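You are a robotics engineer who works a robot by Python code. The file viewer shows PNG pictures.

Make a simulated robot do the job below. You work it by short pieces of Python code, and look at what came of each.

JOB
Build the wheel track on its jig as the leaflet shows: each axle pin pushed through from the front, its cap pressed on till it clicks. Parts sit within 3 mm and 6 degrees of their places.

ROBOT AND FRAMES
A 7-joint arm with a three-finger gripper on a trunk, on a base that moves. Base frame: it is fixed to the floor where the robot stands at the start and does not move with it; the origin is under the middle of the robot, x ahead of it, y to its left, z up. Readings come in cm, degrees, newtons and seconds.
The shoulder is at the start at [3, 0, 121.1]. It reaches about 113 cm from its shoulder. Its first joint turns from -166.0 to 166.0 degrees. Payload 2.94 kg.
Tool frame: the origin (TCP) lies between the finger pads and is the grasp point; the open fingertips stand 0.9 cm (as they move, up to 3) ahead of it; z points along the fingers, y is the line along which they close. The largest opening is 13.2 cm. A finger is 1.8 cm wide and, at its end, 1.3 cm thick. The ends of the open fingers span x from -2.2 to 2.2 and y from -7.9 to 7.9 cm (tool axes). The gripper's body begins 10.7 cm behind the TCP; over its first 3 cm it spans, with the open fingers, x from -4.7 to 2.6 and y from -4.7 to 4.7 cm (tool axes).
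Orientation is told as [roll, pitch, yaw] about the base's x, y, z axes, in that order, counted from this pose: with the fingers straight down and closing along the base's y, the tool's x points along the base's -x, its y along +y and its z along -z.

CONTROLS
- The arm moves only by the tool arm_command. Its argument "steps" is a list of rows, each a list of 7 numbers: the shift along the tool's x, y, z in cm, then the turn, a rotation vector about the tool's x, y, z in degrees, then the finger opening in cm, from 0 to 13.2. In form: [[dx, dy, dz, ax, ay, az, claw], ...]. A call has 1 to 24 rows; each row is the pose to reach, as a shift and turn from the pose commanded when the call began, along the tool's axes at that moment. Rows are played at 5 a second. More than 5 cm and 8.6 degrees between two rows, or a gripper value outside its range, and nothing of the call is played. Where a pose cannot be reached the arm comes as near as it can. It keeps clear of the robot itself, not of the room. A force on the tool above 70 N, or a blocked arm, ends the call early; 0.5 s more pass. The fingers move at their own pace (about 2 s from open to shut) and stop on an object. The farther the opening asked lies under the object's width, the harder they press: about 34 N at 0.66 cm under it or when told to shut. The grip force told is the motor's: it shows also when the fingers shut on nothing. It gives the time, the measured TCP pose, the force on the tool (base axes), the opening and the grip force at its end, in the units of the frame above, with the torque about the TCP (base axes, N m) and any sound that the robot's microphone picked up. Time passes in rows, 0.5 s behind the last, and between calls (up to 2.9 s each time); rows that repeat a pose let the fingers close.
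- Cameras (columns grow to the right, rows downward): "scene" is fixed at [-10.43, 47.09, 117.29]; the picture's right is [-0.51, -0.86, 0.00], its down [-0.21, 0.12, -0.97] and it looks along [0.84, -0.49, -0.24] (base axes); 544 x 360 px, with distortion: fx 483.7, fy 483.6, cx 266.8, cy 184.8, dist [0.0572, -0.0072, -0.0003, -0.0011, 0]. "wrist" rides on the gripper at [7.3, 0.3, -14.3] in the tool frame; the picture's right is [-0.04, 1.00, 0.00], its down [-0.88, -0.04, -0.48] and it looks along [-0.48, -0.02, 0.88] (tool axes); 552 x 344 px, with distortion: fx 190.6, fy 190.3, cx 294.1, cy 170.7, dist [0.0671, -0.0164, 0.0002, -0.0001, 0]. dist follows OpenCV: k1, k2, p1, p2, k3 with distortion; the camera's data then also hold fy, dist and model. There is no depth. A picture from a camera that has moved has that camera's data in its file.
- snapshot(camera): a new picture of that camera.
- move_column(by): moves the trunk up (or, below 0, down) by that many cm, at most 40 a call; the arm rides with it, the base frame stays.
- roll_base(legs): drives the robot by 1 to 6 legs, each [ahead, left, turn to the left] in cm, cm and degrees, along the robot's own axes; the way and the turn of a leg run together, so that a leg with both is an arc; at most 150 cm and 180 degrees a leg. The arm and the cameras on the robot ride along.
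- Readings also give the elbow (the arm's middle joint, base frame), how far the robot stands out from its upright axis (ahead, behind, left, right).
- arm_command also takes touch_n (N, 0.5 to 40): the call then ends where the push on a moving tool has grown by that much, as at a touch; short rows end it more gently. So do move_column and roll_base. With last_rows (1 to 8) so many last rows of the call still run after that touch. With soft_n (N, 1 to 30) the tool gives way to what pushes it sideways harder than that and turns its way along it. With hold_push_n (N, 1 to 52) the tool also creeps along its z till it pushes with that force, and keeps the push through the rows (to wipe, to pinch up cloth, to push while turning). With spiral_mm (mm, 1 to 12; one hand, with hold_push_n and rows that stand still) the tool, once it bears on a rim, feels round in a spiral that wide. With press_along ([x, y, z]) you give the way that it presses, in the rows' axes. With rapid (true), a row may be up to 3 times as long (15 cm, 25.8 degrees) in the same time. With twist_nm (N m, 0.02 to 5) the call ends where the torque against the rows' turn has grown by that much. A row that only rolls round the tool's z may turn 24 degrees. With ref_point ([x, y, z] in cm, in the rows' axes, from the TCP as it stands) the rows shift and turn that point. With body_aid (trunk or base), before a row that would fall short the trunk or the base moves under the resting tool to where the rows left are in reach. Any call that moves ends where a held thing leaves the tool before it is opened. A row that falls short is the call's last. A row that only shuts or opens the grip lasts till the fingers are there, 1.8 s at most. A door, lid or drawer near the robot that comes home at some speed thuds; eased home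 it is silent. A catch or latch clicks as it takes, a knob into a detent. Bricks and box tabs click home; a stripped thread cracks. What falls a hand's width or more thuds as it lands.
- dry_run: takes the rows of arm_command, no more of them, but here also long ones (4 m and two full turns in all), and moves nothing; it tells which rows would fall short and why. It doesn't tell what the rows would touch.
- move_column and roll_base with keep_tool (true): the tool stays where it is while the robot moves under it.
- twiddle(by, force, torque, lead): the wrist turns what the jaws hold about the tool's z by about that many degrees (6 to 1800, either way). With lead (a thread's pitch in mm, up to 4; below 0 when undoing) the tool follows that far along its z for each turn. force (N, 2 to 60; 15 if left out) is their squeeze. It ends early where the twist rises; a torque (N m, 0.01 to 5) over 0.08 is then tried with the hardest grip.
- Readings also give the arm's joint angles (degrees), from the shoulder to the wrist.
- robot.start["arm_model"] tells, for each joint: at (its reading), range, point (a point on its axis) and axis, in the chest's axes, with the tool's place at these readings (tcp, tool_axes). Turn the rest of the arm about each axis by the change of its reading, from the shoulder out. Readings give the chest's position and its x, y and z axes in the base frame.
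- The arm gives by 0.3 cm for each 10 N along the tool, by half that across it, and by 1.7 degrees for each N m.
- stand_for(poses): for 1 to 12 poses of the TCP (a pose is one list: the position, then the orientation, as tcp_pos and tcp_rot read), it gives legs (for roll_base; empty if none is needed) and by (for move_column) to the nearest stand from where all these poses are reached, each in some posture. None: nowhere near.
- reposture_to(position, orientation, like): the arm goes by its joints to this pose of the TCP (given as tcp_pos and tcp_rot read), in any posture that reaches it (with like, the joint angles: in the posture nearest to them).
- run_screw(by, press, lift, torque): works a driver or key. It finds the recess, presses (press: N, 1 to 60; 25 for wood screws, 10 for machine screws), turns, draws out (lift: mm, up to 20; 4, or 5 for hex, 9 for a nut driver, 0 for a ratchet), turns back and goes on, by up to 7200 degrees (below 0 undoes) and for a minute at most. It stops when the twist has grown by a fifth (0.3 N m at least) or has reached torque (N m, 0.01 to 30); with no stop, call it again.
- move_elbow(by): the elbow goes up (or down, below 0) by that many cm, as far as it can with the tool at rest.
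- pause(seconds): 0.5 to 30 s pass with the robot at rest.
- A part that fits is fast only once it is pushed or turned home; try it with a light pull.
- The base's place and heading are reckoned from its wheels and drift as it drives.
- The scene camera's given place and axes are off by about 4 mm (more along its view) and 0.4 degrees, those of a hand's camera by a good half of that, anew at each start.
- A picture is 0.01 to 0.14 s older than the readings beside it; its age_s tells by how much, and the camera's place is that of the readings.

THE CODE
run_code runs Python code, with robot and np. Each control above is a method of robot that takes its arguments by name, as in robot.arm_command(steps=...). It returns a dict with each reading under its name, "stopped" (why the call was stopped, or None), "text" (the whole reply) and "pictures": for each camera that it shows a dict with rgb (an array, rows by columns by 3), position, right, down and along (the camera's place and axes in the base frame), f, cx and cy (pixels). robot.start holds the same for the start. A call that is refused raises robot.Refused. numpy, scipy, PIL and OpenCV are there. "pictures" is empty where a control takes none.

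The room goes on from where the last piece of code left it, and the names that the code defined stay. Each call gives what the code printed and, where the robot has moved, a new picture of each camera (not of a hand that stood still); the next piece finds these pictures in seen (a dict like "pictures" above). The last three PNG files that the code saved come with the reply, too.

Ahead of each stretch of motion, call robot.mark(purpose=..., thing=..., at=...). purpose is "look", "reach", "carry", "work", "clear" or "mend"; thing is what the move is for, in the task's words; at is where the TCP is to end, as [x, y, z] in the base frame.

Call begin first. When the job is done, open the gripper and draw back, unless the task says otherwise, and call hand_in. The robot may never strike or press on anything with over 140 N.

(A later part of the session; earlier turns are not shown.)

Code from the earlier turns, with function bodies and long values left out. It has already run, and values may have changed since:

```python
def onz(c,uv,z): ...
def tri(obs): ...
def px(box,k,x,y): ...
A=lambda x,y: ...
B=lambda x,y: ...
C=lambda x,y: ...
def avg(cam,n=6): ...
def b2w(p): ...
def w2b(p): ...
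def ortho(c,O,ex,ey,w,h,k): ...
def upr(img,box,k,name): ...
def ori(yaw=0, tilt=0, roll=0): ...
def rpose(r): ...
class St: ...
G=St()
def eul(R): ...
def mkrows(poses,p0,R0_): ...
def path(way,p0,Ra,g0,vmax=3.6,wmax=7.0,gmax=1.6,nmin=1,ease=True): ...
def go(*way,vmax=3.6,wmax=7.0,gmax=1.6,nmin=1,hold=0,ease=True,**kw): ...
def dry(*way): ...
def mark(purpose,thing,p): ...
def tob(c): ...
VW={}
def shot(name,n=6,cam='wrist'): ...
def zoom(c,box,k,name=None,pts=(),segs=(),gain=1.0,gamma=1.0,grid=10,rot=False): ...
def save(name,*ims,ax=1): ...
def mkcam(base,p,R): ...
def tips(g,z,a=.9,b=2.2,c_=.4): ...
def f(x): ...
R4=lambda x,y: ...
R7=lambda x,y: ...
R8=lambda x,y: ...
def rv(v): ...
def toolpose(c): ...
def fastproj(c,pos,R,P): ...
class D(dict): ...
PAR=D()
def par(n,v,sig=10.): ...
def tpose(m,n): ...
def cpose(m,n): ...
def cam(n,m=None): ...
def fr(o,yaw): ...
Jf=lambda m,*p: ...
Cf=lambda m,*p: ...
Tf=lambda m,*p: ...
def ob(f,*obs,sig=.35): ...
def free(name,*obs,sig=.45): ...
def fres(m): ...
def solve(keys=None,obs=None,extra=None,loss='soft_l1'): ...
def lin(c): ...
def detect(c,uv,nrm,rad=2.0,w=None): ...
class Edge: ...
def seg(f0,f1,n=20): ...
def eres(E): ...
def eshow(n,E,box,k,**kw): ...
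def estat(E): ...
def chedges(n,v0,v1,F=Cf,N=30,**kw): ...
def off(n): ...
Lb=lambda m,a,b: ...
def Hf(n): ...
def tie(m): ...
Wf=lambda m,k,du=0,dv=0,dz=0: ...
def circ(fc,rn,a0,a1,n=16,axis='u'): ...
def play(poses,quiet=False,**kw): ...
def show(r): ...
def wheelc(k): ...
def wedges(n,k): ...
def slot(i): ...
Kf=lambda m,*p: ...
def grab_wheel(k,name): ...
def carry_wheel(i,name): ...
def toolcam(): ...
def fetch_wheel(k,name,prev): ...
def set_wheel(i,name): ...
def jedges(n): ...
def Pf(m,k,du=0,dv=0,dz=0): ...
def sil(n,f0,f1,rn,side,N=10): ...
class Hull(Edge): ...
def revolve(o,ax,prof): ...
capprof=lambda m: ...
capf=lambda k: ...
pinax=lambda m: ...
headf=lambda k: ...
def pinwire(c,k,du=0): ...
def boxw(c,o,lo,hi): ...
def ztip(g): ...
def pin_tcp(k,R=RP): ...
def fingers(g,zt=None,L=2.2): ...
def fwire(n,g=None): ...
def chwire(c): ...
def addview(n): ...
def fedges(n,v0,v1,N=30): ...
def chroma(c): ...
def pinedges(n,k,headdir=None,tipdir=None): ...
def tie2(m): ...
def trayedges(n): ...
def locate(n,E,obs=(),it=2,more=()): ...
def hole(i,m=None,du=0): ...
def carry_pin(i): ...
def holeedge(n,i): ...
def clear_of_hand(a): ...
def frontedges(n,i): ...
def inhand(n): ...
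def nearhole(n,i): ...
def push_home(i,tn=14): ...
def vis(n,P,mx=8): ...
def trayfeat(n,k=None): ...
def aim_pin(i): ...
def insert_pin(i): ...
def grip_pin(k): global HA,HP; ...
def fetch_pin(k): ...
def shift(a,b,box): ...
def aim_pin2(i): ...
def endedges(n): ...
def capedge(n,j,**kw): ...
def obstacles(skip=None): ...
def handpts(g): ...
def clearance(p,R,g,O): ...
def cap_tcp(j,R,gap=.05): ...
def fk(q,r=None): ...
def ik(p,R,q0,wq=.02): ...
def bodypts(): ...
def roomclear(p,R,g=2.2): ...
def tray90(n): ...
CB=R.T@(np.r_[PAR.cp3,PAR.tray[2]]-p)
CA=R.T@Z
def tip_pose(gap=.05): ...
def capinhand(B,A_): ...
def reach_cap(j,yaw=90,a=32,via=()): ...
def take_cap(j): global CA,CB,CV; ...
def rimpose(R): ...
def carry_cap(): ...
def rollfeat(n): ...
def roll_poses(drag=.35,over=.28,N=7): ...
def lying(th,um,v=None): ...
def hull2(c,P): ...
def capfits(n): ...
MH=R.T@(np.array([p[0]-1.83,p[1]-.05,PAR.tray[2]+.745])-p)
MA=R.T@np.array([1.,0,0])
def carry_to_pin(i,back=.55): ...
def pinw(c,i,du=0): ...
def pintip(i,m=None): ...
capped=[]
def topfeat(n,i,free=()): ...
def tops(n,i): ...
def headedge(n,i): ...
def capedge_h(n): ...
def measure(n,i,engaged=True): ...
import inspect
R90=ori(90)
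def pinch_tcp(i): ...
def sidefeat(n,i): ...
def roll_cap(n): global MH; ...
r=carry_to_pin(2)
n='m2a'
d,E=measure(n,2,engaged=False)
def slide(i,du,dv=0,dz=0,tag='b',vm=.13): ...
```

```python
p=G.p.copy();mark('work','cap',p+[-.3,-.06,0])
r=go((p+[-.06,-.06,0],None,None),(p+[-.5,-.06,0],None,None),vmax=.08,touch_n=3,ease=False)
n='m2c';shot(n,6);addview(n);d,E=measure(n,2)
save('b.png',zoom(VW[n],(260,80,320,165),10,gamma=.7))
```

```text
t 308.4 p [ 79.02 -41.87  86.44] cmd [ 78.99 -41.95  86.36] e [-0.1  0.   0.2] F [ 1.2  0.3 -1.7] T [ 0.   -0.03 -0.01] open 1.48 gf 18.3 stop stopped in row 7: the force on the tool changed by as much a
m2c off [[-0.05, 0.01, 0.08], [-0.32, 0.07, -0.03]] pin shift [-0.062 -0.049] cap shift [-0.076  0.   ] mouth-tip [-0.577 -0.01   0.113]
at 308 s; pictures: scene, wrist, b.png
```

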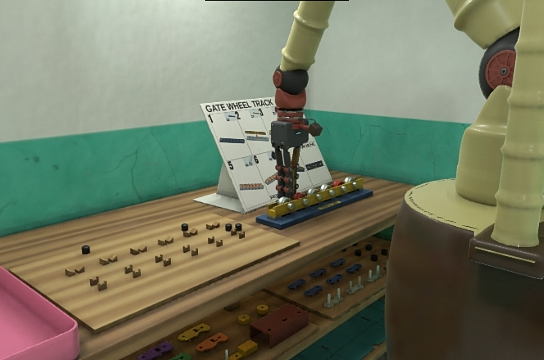

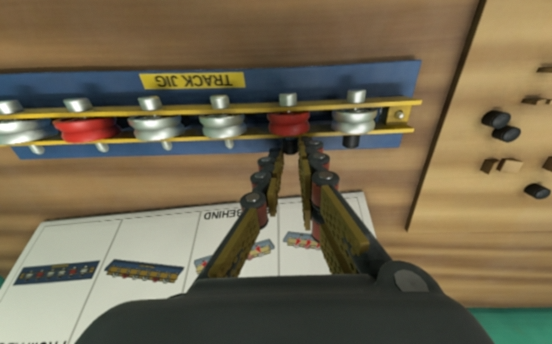

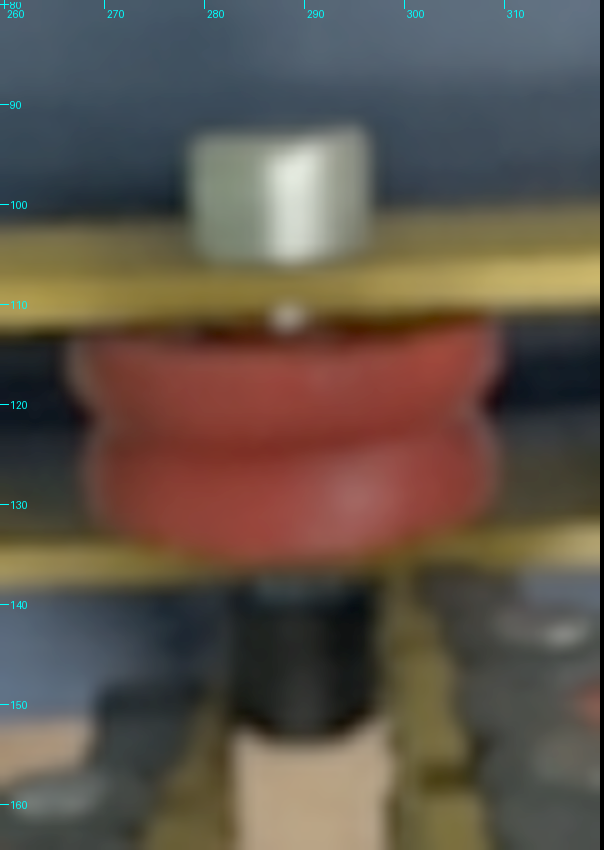

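```python
def to_pinch(i):
    mark('clear','cap',G.p+G.off)
    r=go((G.p+[.02,0,0],None,2.2),gmax=5,hold=1,quiet=True)
    c=shot('m%do'%i,3)
    # cap must still hang: dark patch between the fingers
    dark=c['rgb'][141:148,286:294].mean();print('dark',round(dark,1));assert dark<60
    p=G.p.copy();w=pinch_tcp(i);mark('reach','cap',w)
    r=go((p+[.1,0,1.6],None,2.4),(p+[-.3,0,3.3],ori(8),3.4),(np.r_[w[0]+1,w[1],p[2]+3.7],ori(60),6),(w+[0,0,2.2],R90,7.0))
    assert 'out of reach' not in r['text']
    n='p%da'%i;shot(n,6);addview(n);E=sidefeat(n,i);locate(n,E,it=3);print(np.round(off(n),2).tolist(),r['joint angles'])
    save('a.png',eshow(n,E,(200,0,380,260),4),zoom(VW[n],(250,115,335,185),12,gamma=.7))
to_pinch(2)
```

```text
dark 26.5
t 313.5 p [ 75.86 -41.85  88.27] cmd [ 75.84 -41.92  88.14] e [-0.1  0.  90.1] F [-0.1 -0.2 -0.5] T [ 0.01 -0.03  0.  ] open 7.23 gf 0.6 stop 
[[0.02, 0.06, -0.04], [-0.04, -0.01, 0.07]] [14.2, 31.9, 8.5, 110.7, 0.2, 28.5, -104.5]
at 313 s; pictures: scene, wrist, a.png
```

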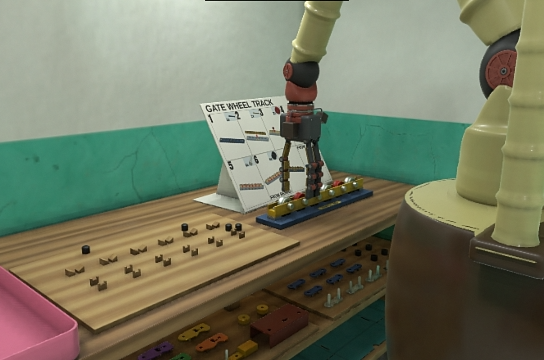

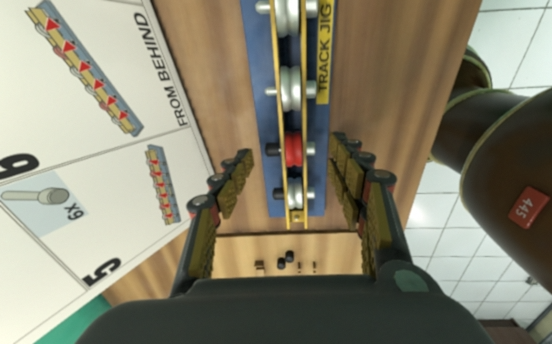

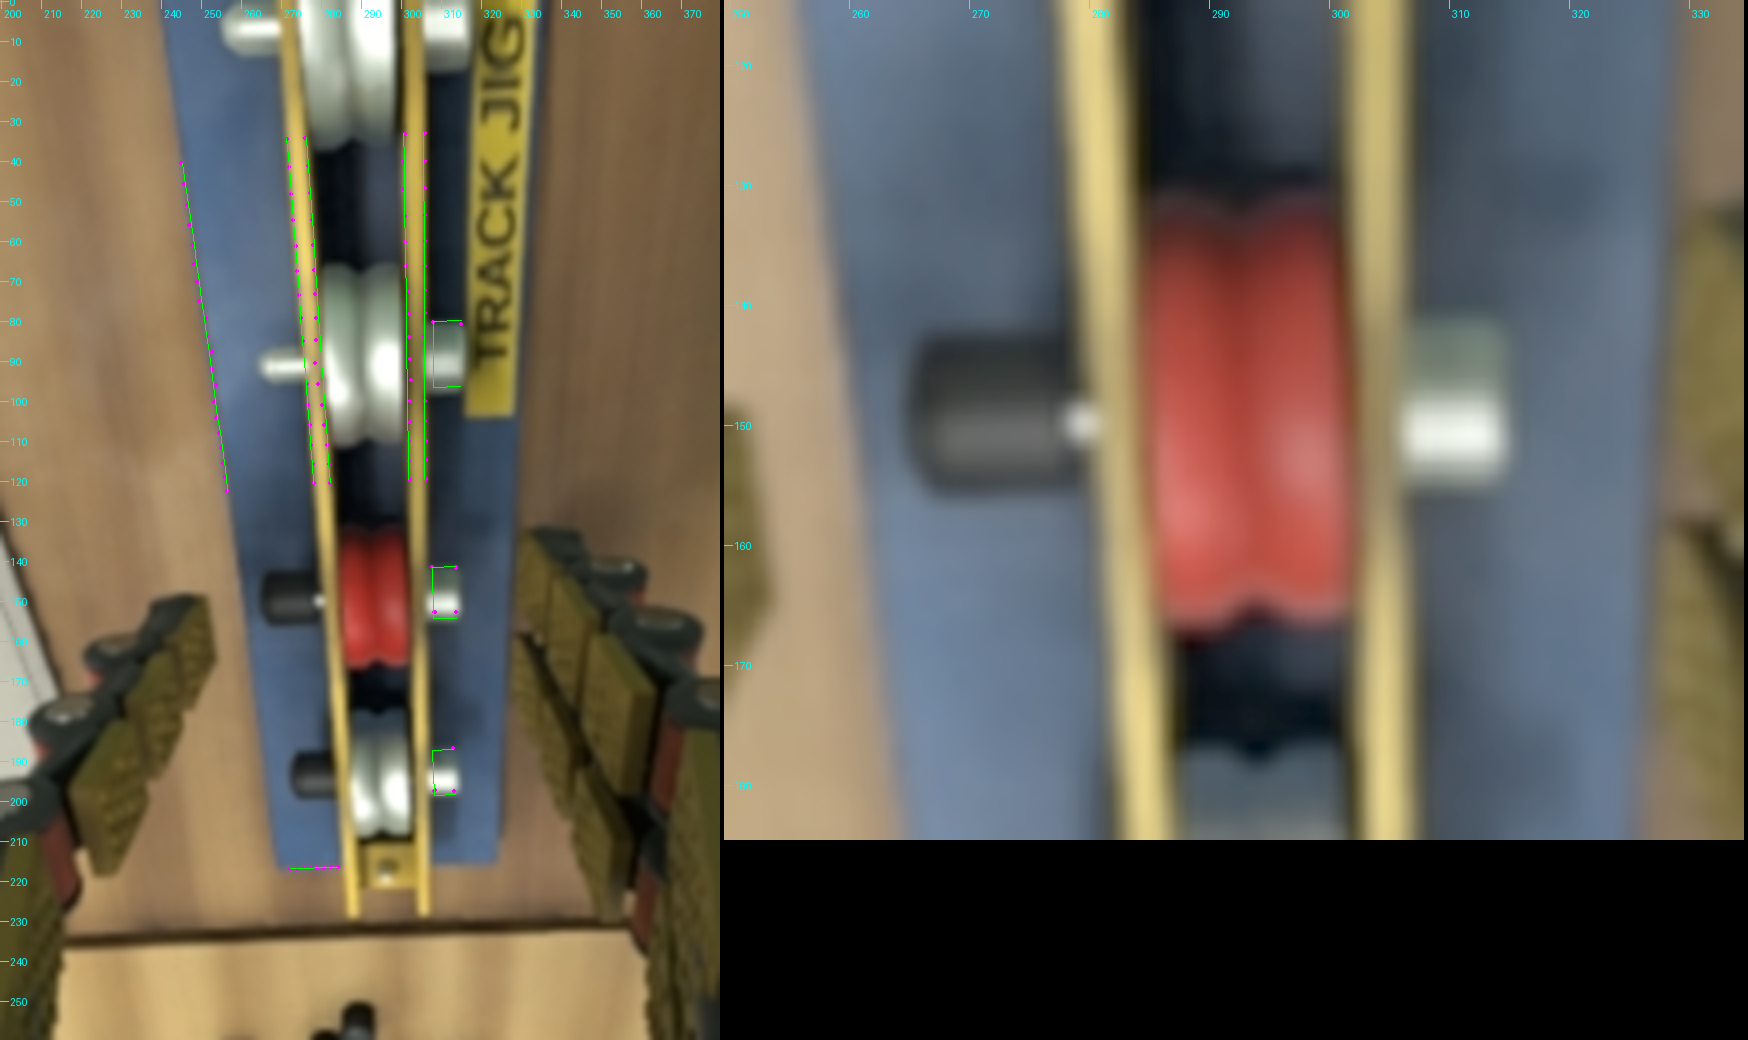

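```python
def pinch(i):
    n='p%da'%i;w=pinch_tcp(i);o=off(n)[0];o[2]=np.clip(o[2],-.25,.1);G.off=o
    r=go((w-G.off,R90,6.3),vmax=1.0,touch_n=4)
    assert not r['stopped'] and 'out of reach' not in r['text']
    mark('work','cap',w)
    r=play([(G.p,G.R,g) for g in(5.85,5.4,3.8)])
    n2='p%dc'%i;shot(n2,6)
    save('b.png',zoom(VW['p1c'],(250,125,335,185),10,gamma=.7),zoom(VW[n2],(250,125,335,185),10,gamma=.7))
    if 'snap' in r['text'] or 'click' in r['text']: capped.append(i)
    return r
r=pinch(2)
```

```text
t 315.0 p [ 75.69 -41.88  85.95] cmd [ 75.82 -41.98  85.99] e [ 0.2 -0.1 90.1] F [-0.5  0.1  0.3] T [ 0.01  0.01 -0.03] open 6.24 gf 0.0 stop 
t 321.3 p [ 75.83 -41.92  85.98] cmd [ 75.82 -41.98  85.99] e [ 0.2  0.  90. ] F [-1.1 -1.5  1.6] T [-0.03 -0.03  0.  ] open 4.84 gf 33.5 stop 
   | mean force: [0.14, -0.78, 1.19]
   | heard: snap
at 322 s; pictures: scene, wrist, b.png
```

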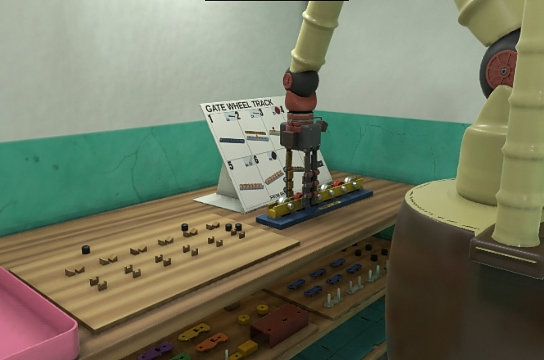

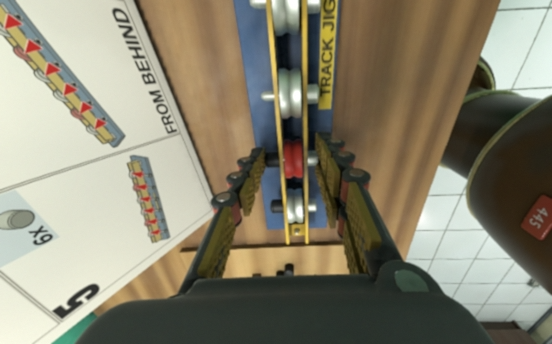

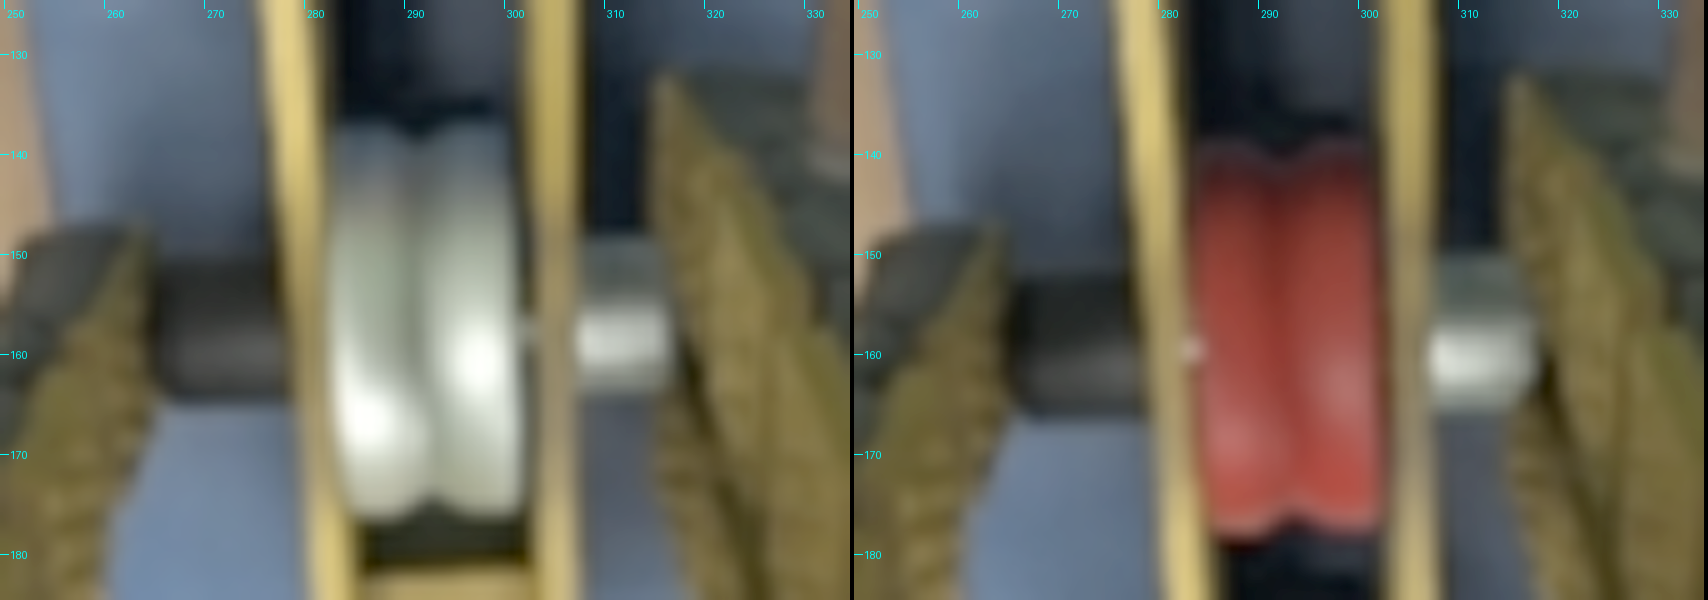

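```python
def next_cap(j,yaw=90,a=32):
    p=G.p.copy();mark('clear','cap',p+[0,0,3.4])
    r=go((G.p+[0,0,.05],None,6.2),gmax=5,hold=1,quiet=True)
    shot('p%dd'%capped[-1],4)
    G.off=np.array([.05,-.1,-.1]);R=ori(yaw,a);w=cap_tcp(j,R)
    v1=p+[.5,1.5,3.8];v2=np.array([w[0]*.8+p[0]*.2,w[1]-max(3.5,(w[1]-p[1])*.2),88.9])
    reach_cap(j,yaw,a,via=[(p+[0,0,2.2],None,6.2),(v1,ori(90,4),5.6),(v2,ori(90+(yaw-90)*.8,a*.8),2.6)])
    show(G.r)
    save('b.png',zoom(VW['p%dd'%capped[-1]],(250,125,335,185),10,gamma=.7))
print(capped)
next_cap(6)
```

```text
[1, 2]
[('k6_90', 14, -0.22), ('k6_90', 22, -0.07), ('k6_90', 0, None), ('k6_90', 24, 0.21), ('k6_90', 24, -0.09)]
off [[0.13, -0.17, -0.28], [-0.15, 0.33, 0.03]] [0.3, 42.8, 11.3, 93.7, 49.4, 44.1, -130.4]
t 326.6 p [ 85.6  -14.81  86.32] cmd [ 85.52 -14.9   86.39] e [  0.3 -31.8  89.9] F [-0.2 -0.1 -1.3] T [ 0.    0.01 -0.02] open 2.06 gf 0.1 stop
at 327 s; pictures: scene, wrist, a.png, b.png
```

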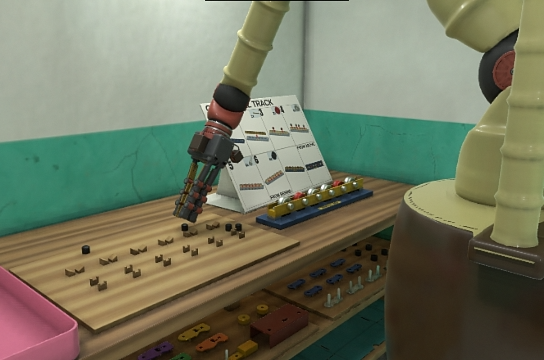

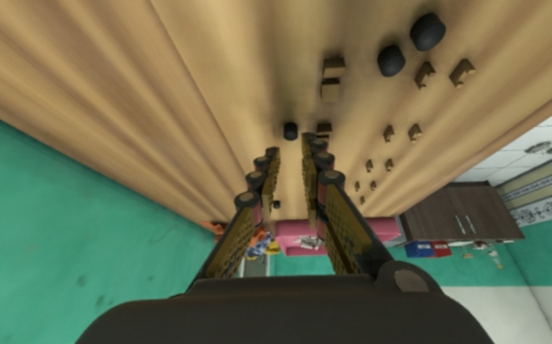

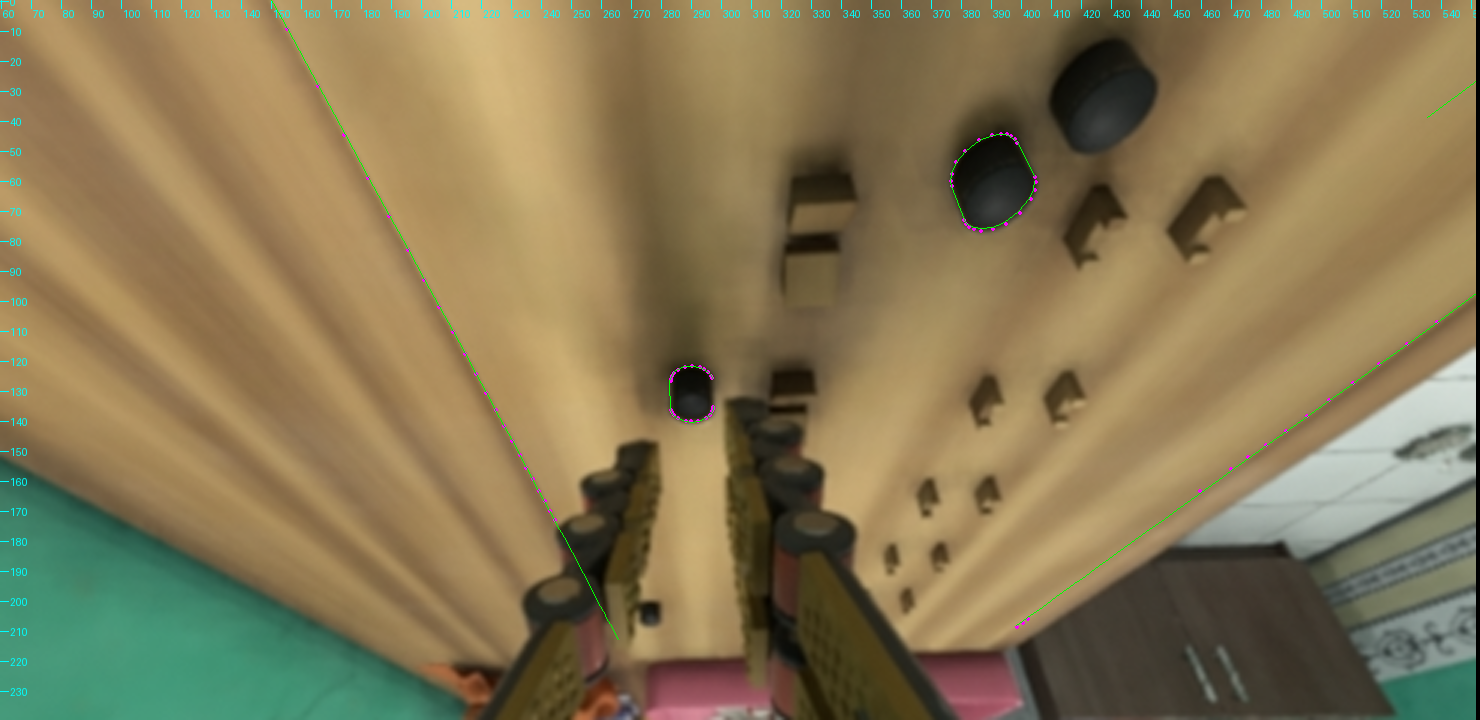

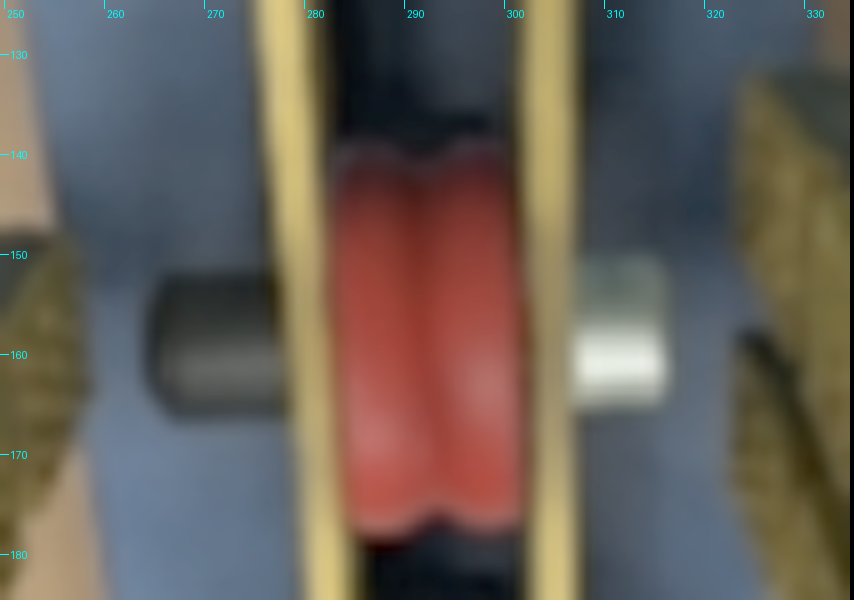

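```python
n=G.n;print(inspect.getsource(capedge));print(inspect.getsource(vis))
E=tray90(n)+[capedge(n,k) for k in(2,3,6,5)]
sd=locate(n,E,it=3,more=['cp6']);estat(E);print(np.round(off(n),2).tolist(),PAR['cp6'],sd)
print([ (m,np.round(off(m)[0],2).tolist()) for m in VW if m.startswith('k') and m+'_p' in PAR])
save('a.png',eshow(n,E,(200,0,480,230),5))
```

```text
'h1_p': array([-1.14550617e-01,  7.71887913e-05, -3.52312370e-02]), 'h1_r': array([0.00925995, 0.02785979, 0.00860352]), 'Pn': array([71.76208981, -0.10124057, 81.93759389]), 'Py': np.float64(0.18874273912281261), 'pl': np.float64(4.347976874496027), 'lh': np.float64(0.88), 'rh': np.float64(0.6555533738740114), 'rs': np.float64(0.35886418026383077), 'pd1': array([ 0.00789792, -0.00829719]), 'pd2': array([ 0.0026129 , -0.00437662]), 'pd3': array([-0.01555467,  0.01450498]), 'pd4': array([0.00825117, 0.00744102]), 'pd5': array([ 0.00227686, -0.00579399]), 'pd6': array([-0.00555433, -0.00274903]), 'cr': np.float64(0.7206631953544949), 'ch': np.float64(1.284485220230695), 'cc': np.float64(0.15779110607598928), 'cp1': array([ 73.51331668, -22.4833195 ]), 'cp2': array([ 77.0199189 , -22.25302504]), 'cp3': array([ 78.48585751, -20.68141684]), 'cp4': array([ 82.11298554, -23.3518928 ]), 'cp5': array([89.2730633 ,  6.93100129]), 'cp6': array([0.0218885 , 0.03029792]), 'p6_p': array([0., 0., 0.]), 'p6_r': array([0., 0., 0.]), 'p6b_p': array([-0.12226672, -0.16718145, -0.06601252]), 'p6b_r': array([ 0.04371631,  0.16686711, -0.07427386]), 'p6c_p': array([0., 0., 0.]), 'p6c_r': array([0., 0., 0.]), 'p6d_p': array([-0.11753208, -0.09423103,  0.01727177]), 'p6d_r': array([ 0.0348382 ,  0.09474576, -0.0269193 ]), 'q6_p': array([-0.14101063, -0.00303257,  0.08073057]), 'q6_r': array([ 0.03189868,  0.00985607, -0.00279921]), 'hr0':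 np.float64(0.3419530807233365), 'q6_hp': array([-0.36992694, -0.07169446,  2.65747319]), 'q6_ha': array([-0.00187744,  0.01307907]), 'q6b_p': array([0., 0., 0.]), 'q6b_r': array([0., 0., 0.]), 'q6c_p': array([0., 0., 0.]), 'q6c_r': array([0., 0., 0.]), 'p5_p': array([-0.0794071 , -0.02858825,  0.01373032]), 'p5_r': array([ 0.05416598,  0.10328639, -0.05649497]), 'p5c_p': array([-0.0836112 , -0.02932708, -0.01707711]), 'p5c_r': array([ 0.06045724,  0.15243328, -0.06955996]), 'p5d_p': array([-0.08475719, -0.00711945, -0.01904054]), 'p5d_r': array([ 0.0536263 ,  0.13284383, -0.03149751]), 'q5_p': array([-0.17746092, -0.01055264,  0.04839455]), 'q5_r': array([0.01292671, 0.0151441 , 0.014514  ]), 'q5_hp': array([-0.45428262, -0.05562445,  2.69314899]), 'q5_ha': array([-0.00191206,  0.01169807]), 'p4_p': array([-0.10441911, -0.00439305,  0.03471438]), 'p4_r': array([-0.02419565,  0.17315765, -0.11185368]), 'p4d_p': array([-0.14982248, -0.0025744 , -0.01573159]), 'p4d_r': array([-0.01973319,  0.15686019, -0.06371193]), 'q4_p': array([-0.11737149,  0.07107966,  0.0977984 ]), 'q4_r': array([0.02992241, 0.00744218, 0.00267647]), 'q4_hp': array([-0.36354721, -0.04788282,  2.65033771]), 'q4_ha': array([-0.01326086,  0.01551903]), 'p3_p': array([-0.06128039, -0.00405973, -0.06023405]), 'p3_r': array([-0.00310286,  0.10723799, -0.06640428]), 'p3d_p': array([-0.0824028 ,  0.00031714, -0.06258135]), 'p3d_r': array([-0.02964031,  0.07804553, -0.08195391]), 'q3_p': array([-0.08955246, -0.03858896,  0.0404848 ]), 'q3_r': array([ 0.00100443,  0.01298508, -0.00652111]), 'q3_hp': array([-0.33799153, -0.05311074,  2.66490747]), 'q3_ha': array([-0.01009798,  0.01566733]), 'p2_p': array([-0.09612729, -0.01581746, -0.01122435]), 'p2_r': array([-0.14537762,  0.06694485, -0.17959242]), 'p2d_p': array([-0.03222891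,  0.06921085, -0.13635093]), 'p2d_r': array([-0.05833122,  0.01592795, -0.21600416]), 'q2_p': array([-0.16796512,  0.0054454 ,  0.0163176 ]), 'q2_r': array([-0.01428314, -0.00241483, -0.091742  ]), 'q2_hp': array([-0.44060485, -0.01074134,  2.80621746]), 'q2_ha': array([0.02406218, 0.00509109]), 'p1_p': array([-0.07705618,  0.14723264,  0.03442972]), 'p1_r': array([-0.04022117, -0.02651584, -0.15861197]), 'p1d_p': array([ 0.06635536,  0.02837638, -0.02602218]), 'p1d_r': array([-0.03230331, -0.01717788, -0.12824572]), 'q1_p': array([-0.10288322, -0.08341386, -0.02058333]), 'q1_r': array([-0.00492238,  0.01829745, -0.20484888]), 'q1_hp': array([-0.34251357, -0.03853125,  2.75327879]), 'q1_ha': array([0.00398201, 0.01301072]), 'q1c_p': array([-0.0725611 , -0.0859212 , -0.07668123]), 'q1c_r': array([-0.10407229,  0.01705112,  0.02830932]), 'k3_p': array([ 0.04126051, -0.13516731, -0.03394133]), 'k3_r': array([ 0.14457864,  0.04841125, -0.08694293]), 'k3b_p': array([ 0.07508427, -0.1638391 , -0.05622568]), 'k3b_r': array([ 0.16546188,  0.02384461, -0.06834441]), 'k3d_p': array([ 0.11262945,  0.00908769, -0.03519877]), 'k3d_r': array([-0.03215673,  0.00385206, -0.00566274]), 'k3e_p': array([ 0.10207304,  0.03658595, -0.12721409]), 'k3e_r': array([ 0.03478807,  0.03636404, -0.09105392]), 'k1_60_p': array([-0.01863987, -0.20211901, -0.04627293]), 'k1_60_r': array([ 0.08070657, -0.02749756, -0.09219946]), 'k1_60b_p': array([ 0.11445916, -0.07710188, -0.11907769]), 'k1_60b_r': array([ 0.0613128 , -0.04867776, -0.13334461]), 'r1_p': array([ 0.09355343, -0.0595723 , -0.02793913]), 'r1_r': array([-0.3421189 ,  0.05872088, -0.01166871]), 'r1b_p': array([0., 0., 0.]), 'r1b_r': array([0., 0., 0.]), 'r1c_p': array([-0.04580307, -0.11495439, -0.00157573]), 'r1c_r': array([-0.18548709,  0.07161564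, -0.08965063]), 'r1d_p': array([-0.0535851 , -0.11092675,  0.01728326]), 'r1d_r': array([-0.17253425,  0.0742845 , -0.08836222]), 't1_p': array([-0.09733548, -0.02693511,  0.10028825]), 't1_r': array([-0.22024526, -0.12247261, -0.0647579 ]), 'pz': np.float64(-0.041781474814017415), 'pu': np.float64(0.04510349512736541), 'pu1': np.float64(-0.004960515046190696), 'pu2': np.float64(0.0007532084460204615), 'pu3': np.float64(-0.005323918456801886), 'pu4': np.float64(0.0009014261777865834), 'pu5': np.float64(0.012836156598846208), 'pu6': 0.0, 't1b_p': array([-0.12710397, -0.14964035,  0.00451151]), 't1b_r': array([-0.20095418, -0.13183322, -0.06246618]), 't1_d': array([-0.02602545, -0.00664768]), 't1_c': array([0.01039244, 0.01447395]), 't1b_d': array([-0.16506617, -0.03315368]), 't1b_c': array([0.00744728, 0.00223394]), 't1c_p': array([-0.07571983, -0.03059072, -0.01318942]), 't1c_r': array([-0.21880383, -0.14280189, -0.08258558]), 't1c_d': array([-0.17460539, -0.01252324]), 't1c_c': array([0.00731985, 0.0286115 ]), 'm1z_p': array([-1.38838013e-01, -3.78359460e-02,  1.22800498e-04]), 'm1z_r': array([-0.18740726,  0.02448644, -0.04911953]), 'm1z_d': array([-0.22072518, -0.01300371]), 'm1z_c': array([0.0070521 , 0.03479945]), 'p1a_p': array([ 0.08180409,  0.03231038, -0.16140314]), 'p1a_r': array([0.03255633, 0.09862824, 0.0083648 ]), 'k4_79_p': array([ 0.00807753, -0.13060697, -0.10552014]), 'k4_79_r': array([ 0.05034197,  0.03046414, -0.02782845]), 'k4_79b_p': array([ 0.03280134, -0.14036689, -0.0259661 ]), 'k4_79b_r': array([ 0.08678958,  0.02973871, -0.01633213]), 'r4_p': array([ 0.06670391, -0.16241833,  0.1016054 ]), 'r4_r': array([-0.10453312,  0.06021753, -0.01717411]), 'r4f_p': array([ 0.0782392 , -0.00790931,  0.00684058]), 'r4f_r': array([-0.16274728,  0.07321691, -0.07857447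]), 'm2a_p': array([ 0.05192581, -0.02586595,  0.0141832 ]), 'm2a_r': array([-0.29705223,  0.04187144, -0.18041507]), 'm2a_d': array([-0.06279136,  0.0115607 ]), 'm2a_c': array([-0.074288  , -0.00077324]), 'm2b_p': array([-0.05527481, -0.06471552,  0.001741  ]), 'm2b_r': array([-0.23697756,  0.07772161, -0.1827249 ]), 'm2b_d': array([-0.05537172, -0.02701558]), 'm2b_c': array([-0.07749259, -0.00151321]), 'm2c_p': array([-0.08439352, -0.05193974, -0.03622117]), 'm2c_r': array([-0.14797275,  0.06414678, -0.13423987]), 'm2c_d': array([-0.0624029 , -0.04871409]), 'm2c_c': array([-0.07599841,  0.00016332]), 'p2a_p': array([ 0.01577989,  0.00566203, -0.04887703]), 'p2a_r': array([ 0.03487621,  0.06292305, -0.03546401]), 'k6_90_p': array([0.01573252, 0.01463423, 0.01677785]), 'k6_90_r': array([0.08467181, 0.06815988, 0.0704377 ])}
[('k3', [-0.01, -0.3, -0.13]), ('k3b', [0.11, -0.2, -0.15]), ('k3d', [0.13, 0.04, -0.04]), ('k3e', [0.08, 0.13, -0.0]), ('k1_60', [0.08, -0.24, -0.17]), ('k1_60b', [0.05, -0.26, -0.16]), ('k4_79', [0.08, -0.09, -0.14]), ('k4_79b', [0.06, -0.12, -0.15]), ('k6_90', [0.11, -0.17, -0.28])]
at 327 s; pictures: a.png
```

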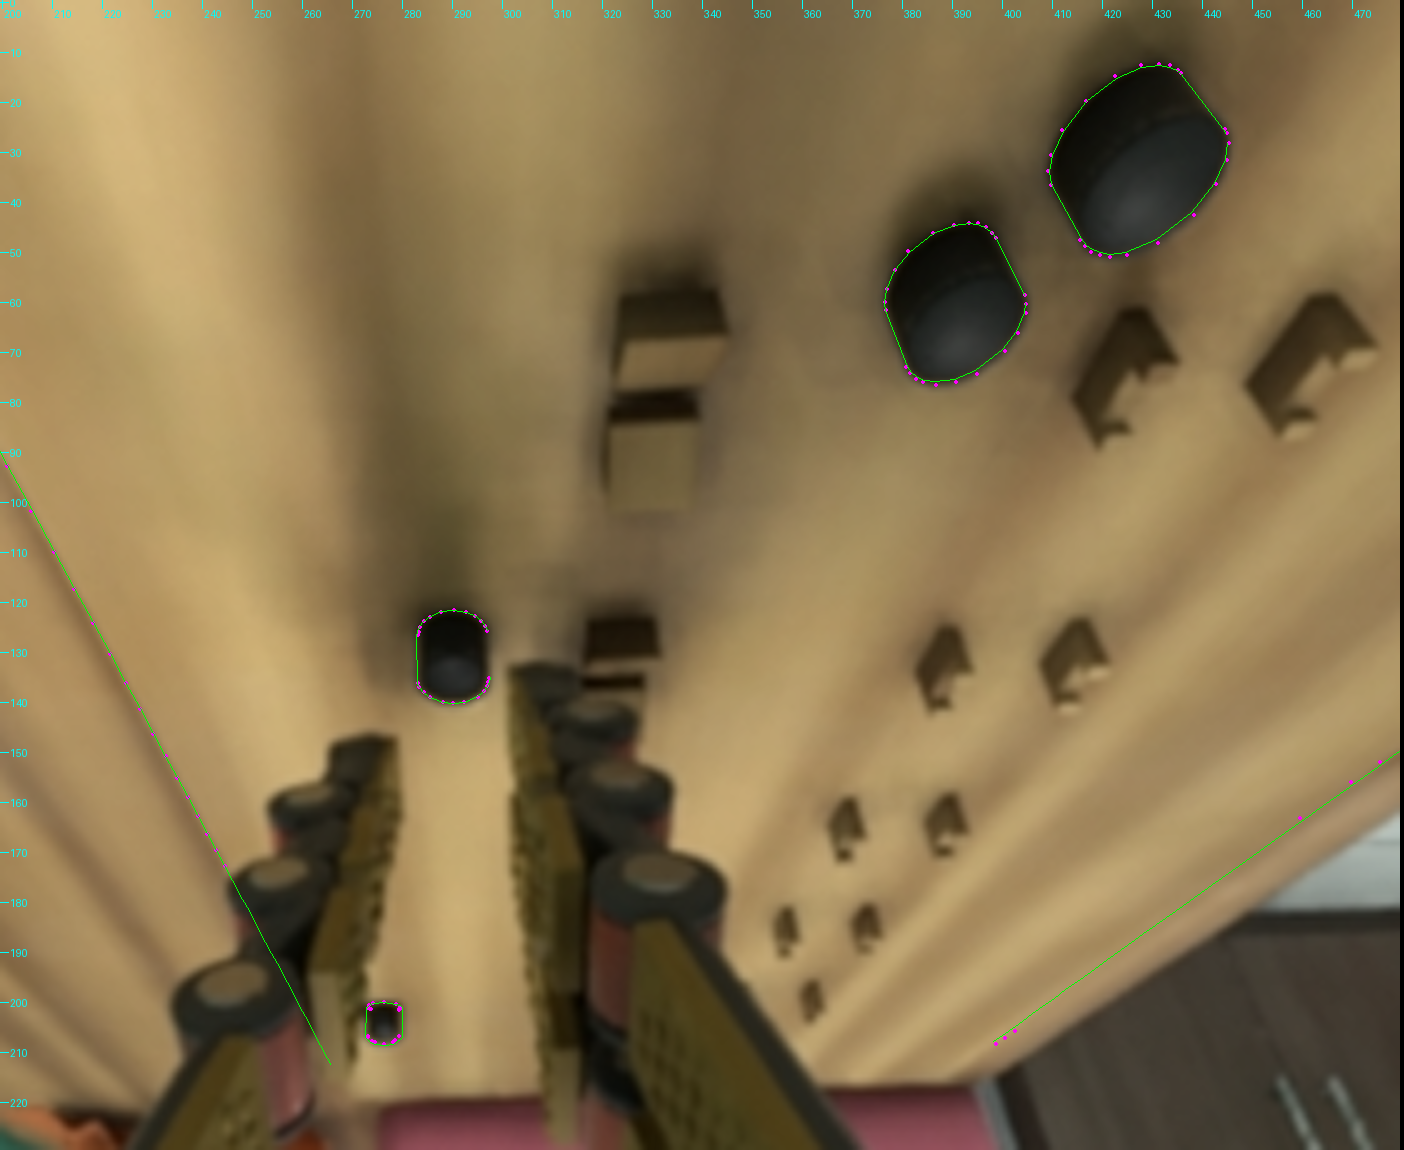

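```python
G.off=off(n)[0];G.w=cap_tcp(6,tpose(PAR,n)[1])-G.off
r=take_cap(6)
```

```text
t 328.2 p [ 85.4  -14.95  84.54] cmd [ 85.44 -14.85  84.69] e [  0.3 -31.8  90. ] F [-0.5 -0.3 -0.1] T [ 0.02  0.01 -0.02] open 2.06 gf 0.0 stop 
base [ 1.24 -0.18  3.75] pivot [ 0.67 -0.18  2.83] [-0.01 -0.2  -0.25]
t 329.4 p [ 85.45 -14.97  84.59] cmd [ 85.44 -14.85  84.69] e [  0.1 -31.8  90. ] F [-0.5  0.3  2.3] T [ 0.06 -0.02 -0.01] open 1.49 gf 18.7 stop 
   | mean force: [0.02, 0.04, 0.46]
at 329 s; pictures: scene, wrist, b.png
```

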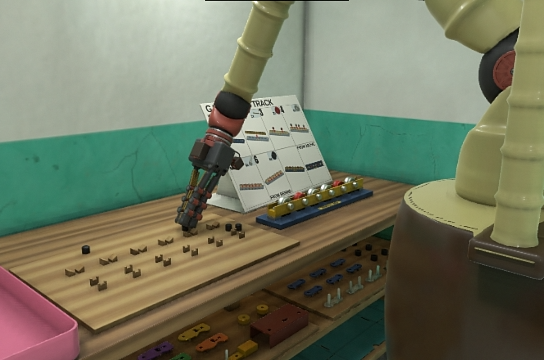

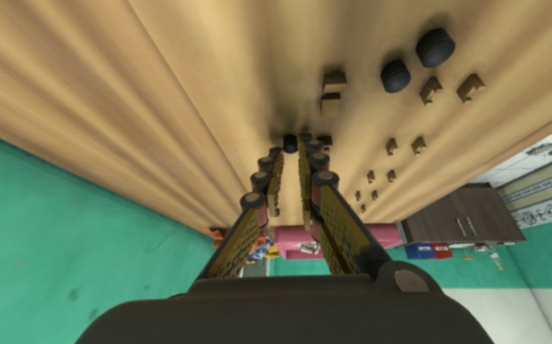

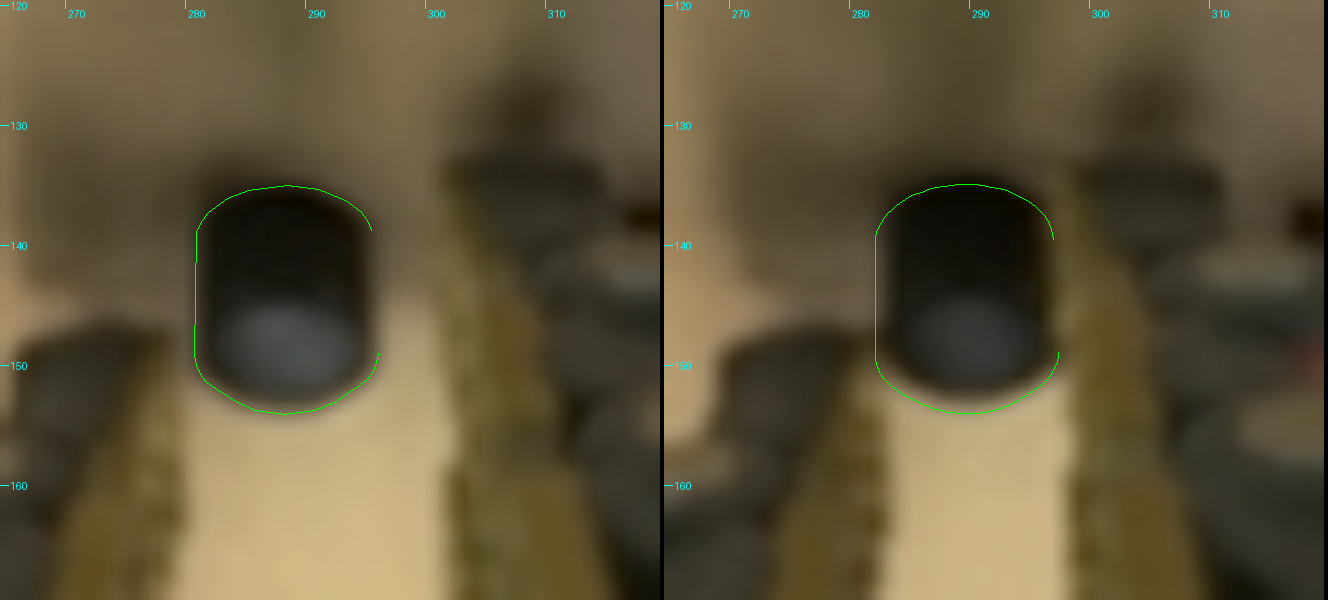

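```python
def to_roll(j):
    r=carry_cap();assert 'out of reach' not in r['text'] and not r['stopped'] and r['opening']>1.4
    n='rr%d'%j;shot(n,4);addview(n);E=rollfeat(n);E.pop(4);locate(n,E,it=3);print(np.round(off(n),2).tolist(),r['joint angles'])
    save('a.png',zoom(VW[n],(265,120,320,170),12,gamma=.8,segs=[capinhand(CB,CA)]),zoom(VW['r4'],(265,120,320,170),12,gamma=.8))
    return n
CB[0]+=.05
n=to_roll(6)
```

```text
t 333.2 p [ 87.49 -22.28  85.39] cmd [ 87.5  -22.25  85.39] e [-0.2 15.1 -0.2] F [ 0.9 -0.7 -0.7] T [ 0.01 -0.    0.  ] open 1.49 gf 18.7 stop 
[[0.06, -0.06, -0.04], [-0.41, 0.28, -0.05]] [-5.3, 53.5, 1.7, 81.0, 1.5, 58.5, 4.3]
at 333 s; pictures: scene, wrist, a.png
```

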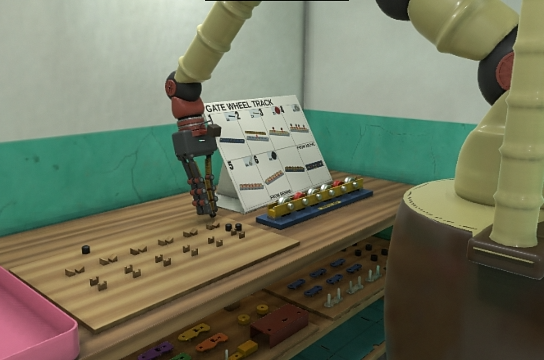

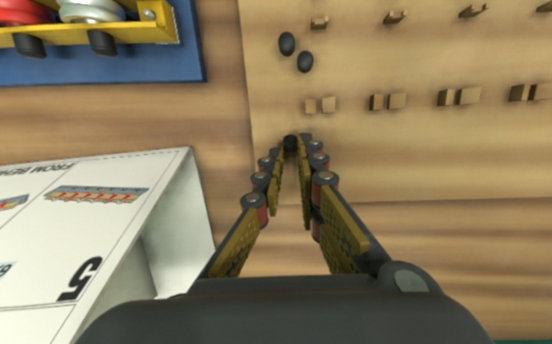

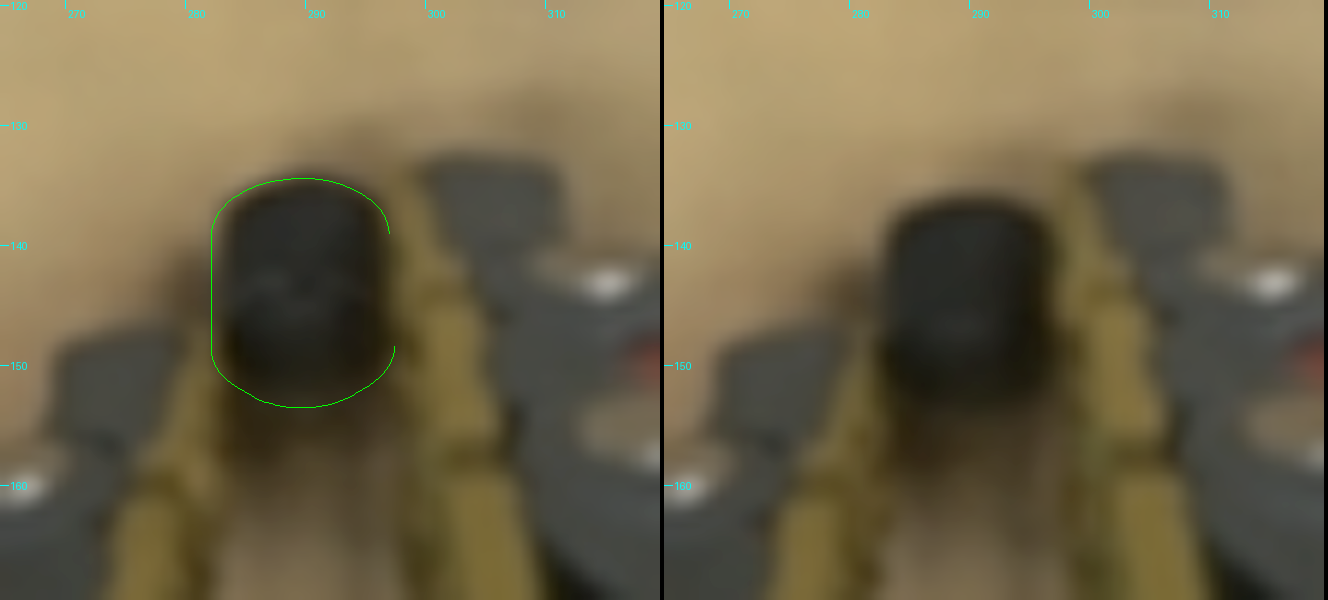

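```python
r=roll_cap(n)
save('a.png',*[zoom(VW[m],(270,125,310,165),12,gamma=.6) for m in('r1c','r4f',n+'f')])
```

```text
t 334.9 p [ 87.42 -22.24  84.61] cmd [ 87.47 -22.21  84.64] e [-0.3 15.1  0. ] F [ 0.2 -0.3 -0.4] T [ 0.02 -0.01  0.  ] open 1.49 gf 18.7 stop stopped in row 6: the force on the tool changed by as much a
touch dz [ 0.02 -0.02  0.16]
t 336.7 p [ 87.71 -22.12  84.19] cmd [ 87.76 -22.22  84.09] e [-0.   0.2  0.3] F [-2.9  0.5  4.2] T [ 0.06  0.1  -0.02] open 1.49 gf 19.9 stop 
th0 46.9 MH [ 1.82 -0.04  2.81] off [[-0.12, -0.03, 0.07], [-0.09, 0.22, 0.2]]
at 337 s; pictures: scene, wrist, b.png, a.png
```

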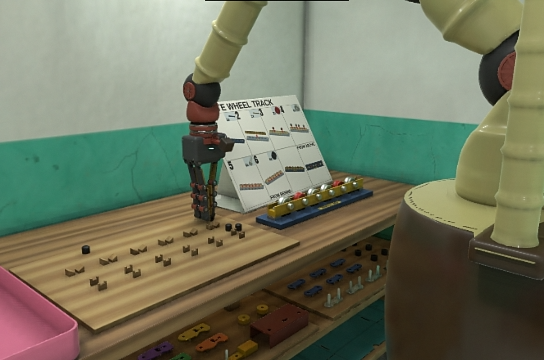

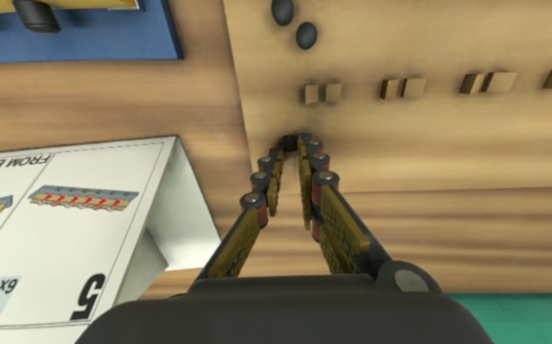

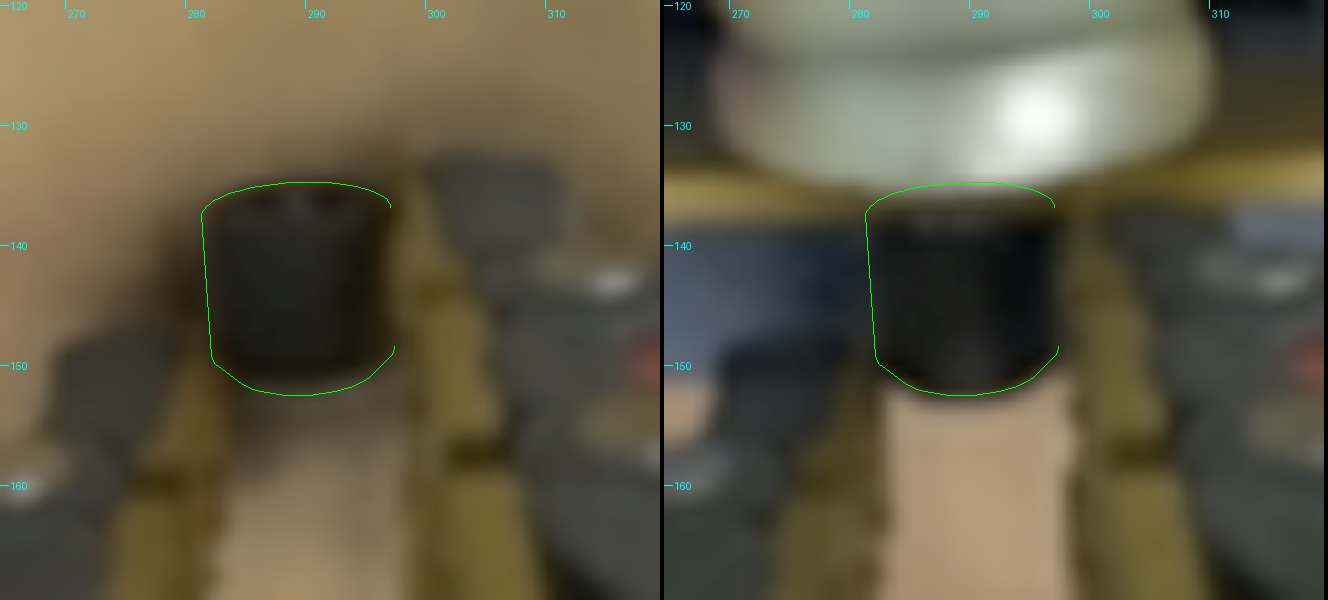

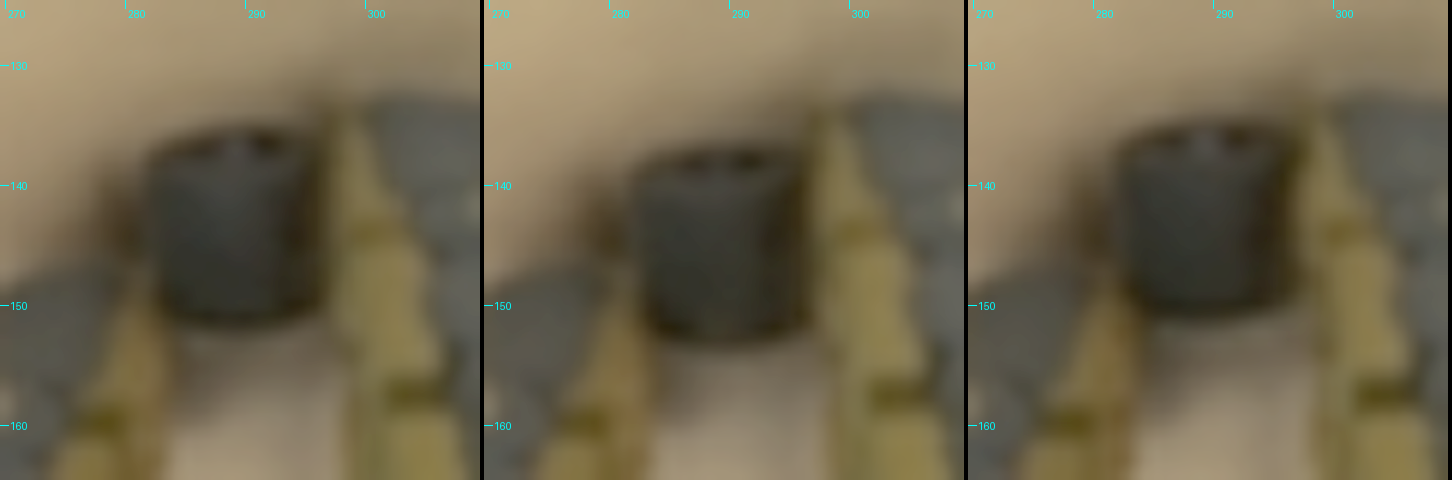

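```python
def capprof(m):
    a=VW[m]['rgb'].astype(float)[126:162,287:293,0].mean(1);y=np.arange(126,162)
    g=np.gradient(a);f=lambda k:y[k]+.5*(g[k-1]-g[k+1])/(g[k-1]-2*g[k]+g[k+1])
    k1=np.argmin(g[3:14])+3;k2=np.argmax(g[20:33])+20;return round(f(k1),2),round(f(k2),2),round(f(k2)-f(k1),2)
for m in('r1b','r1c','r1d','r4','r4f',n,n+'f'): print(m,capprof(m))
```

```text
r1b (np.float64(134.06), np.float64(157.26), np.float64(23.2))
r1c (np.float64(134.85), np.float64(152.28), np.float64(17.43))
r1d (np.float64(134.82), np.float64(152.87), np.float64(18.06))
r4 (np.float64(135.82), np.float64(153.89), np.float64(18.08))
r4f (np.float64(136.38), np.float64(154.0), np.float64(17.62))
rr6 (np.float64(134.12), np.float64(156.86), np.float64(22.74))
rr6f (np.float64(134.2), np.float64(151.61), np.float64(17.41))
at 337 s; pictures: none, as the robot has not moved
```

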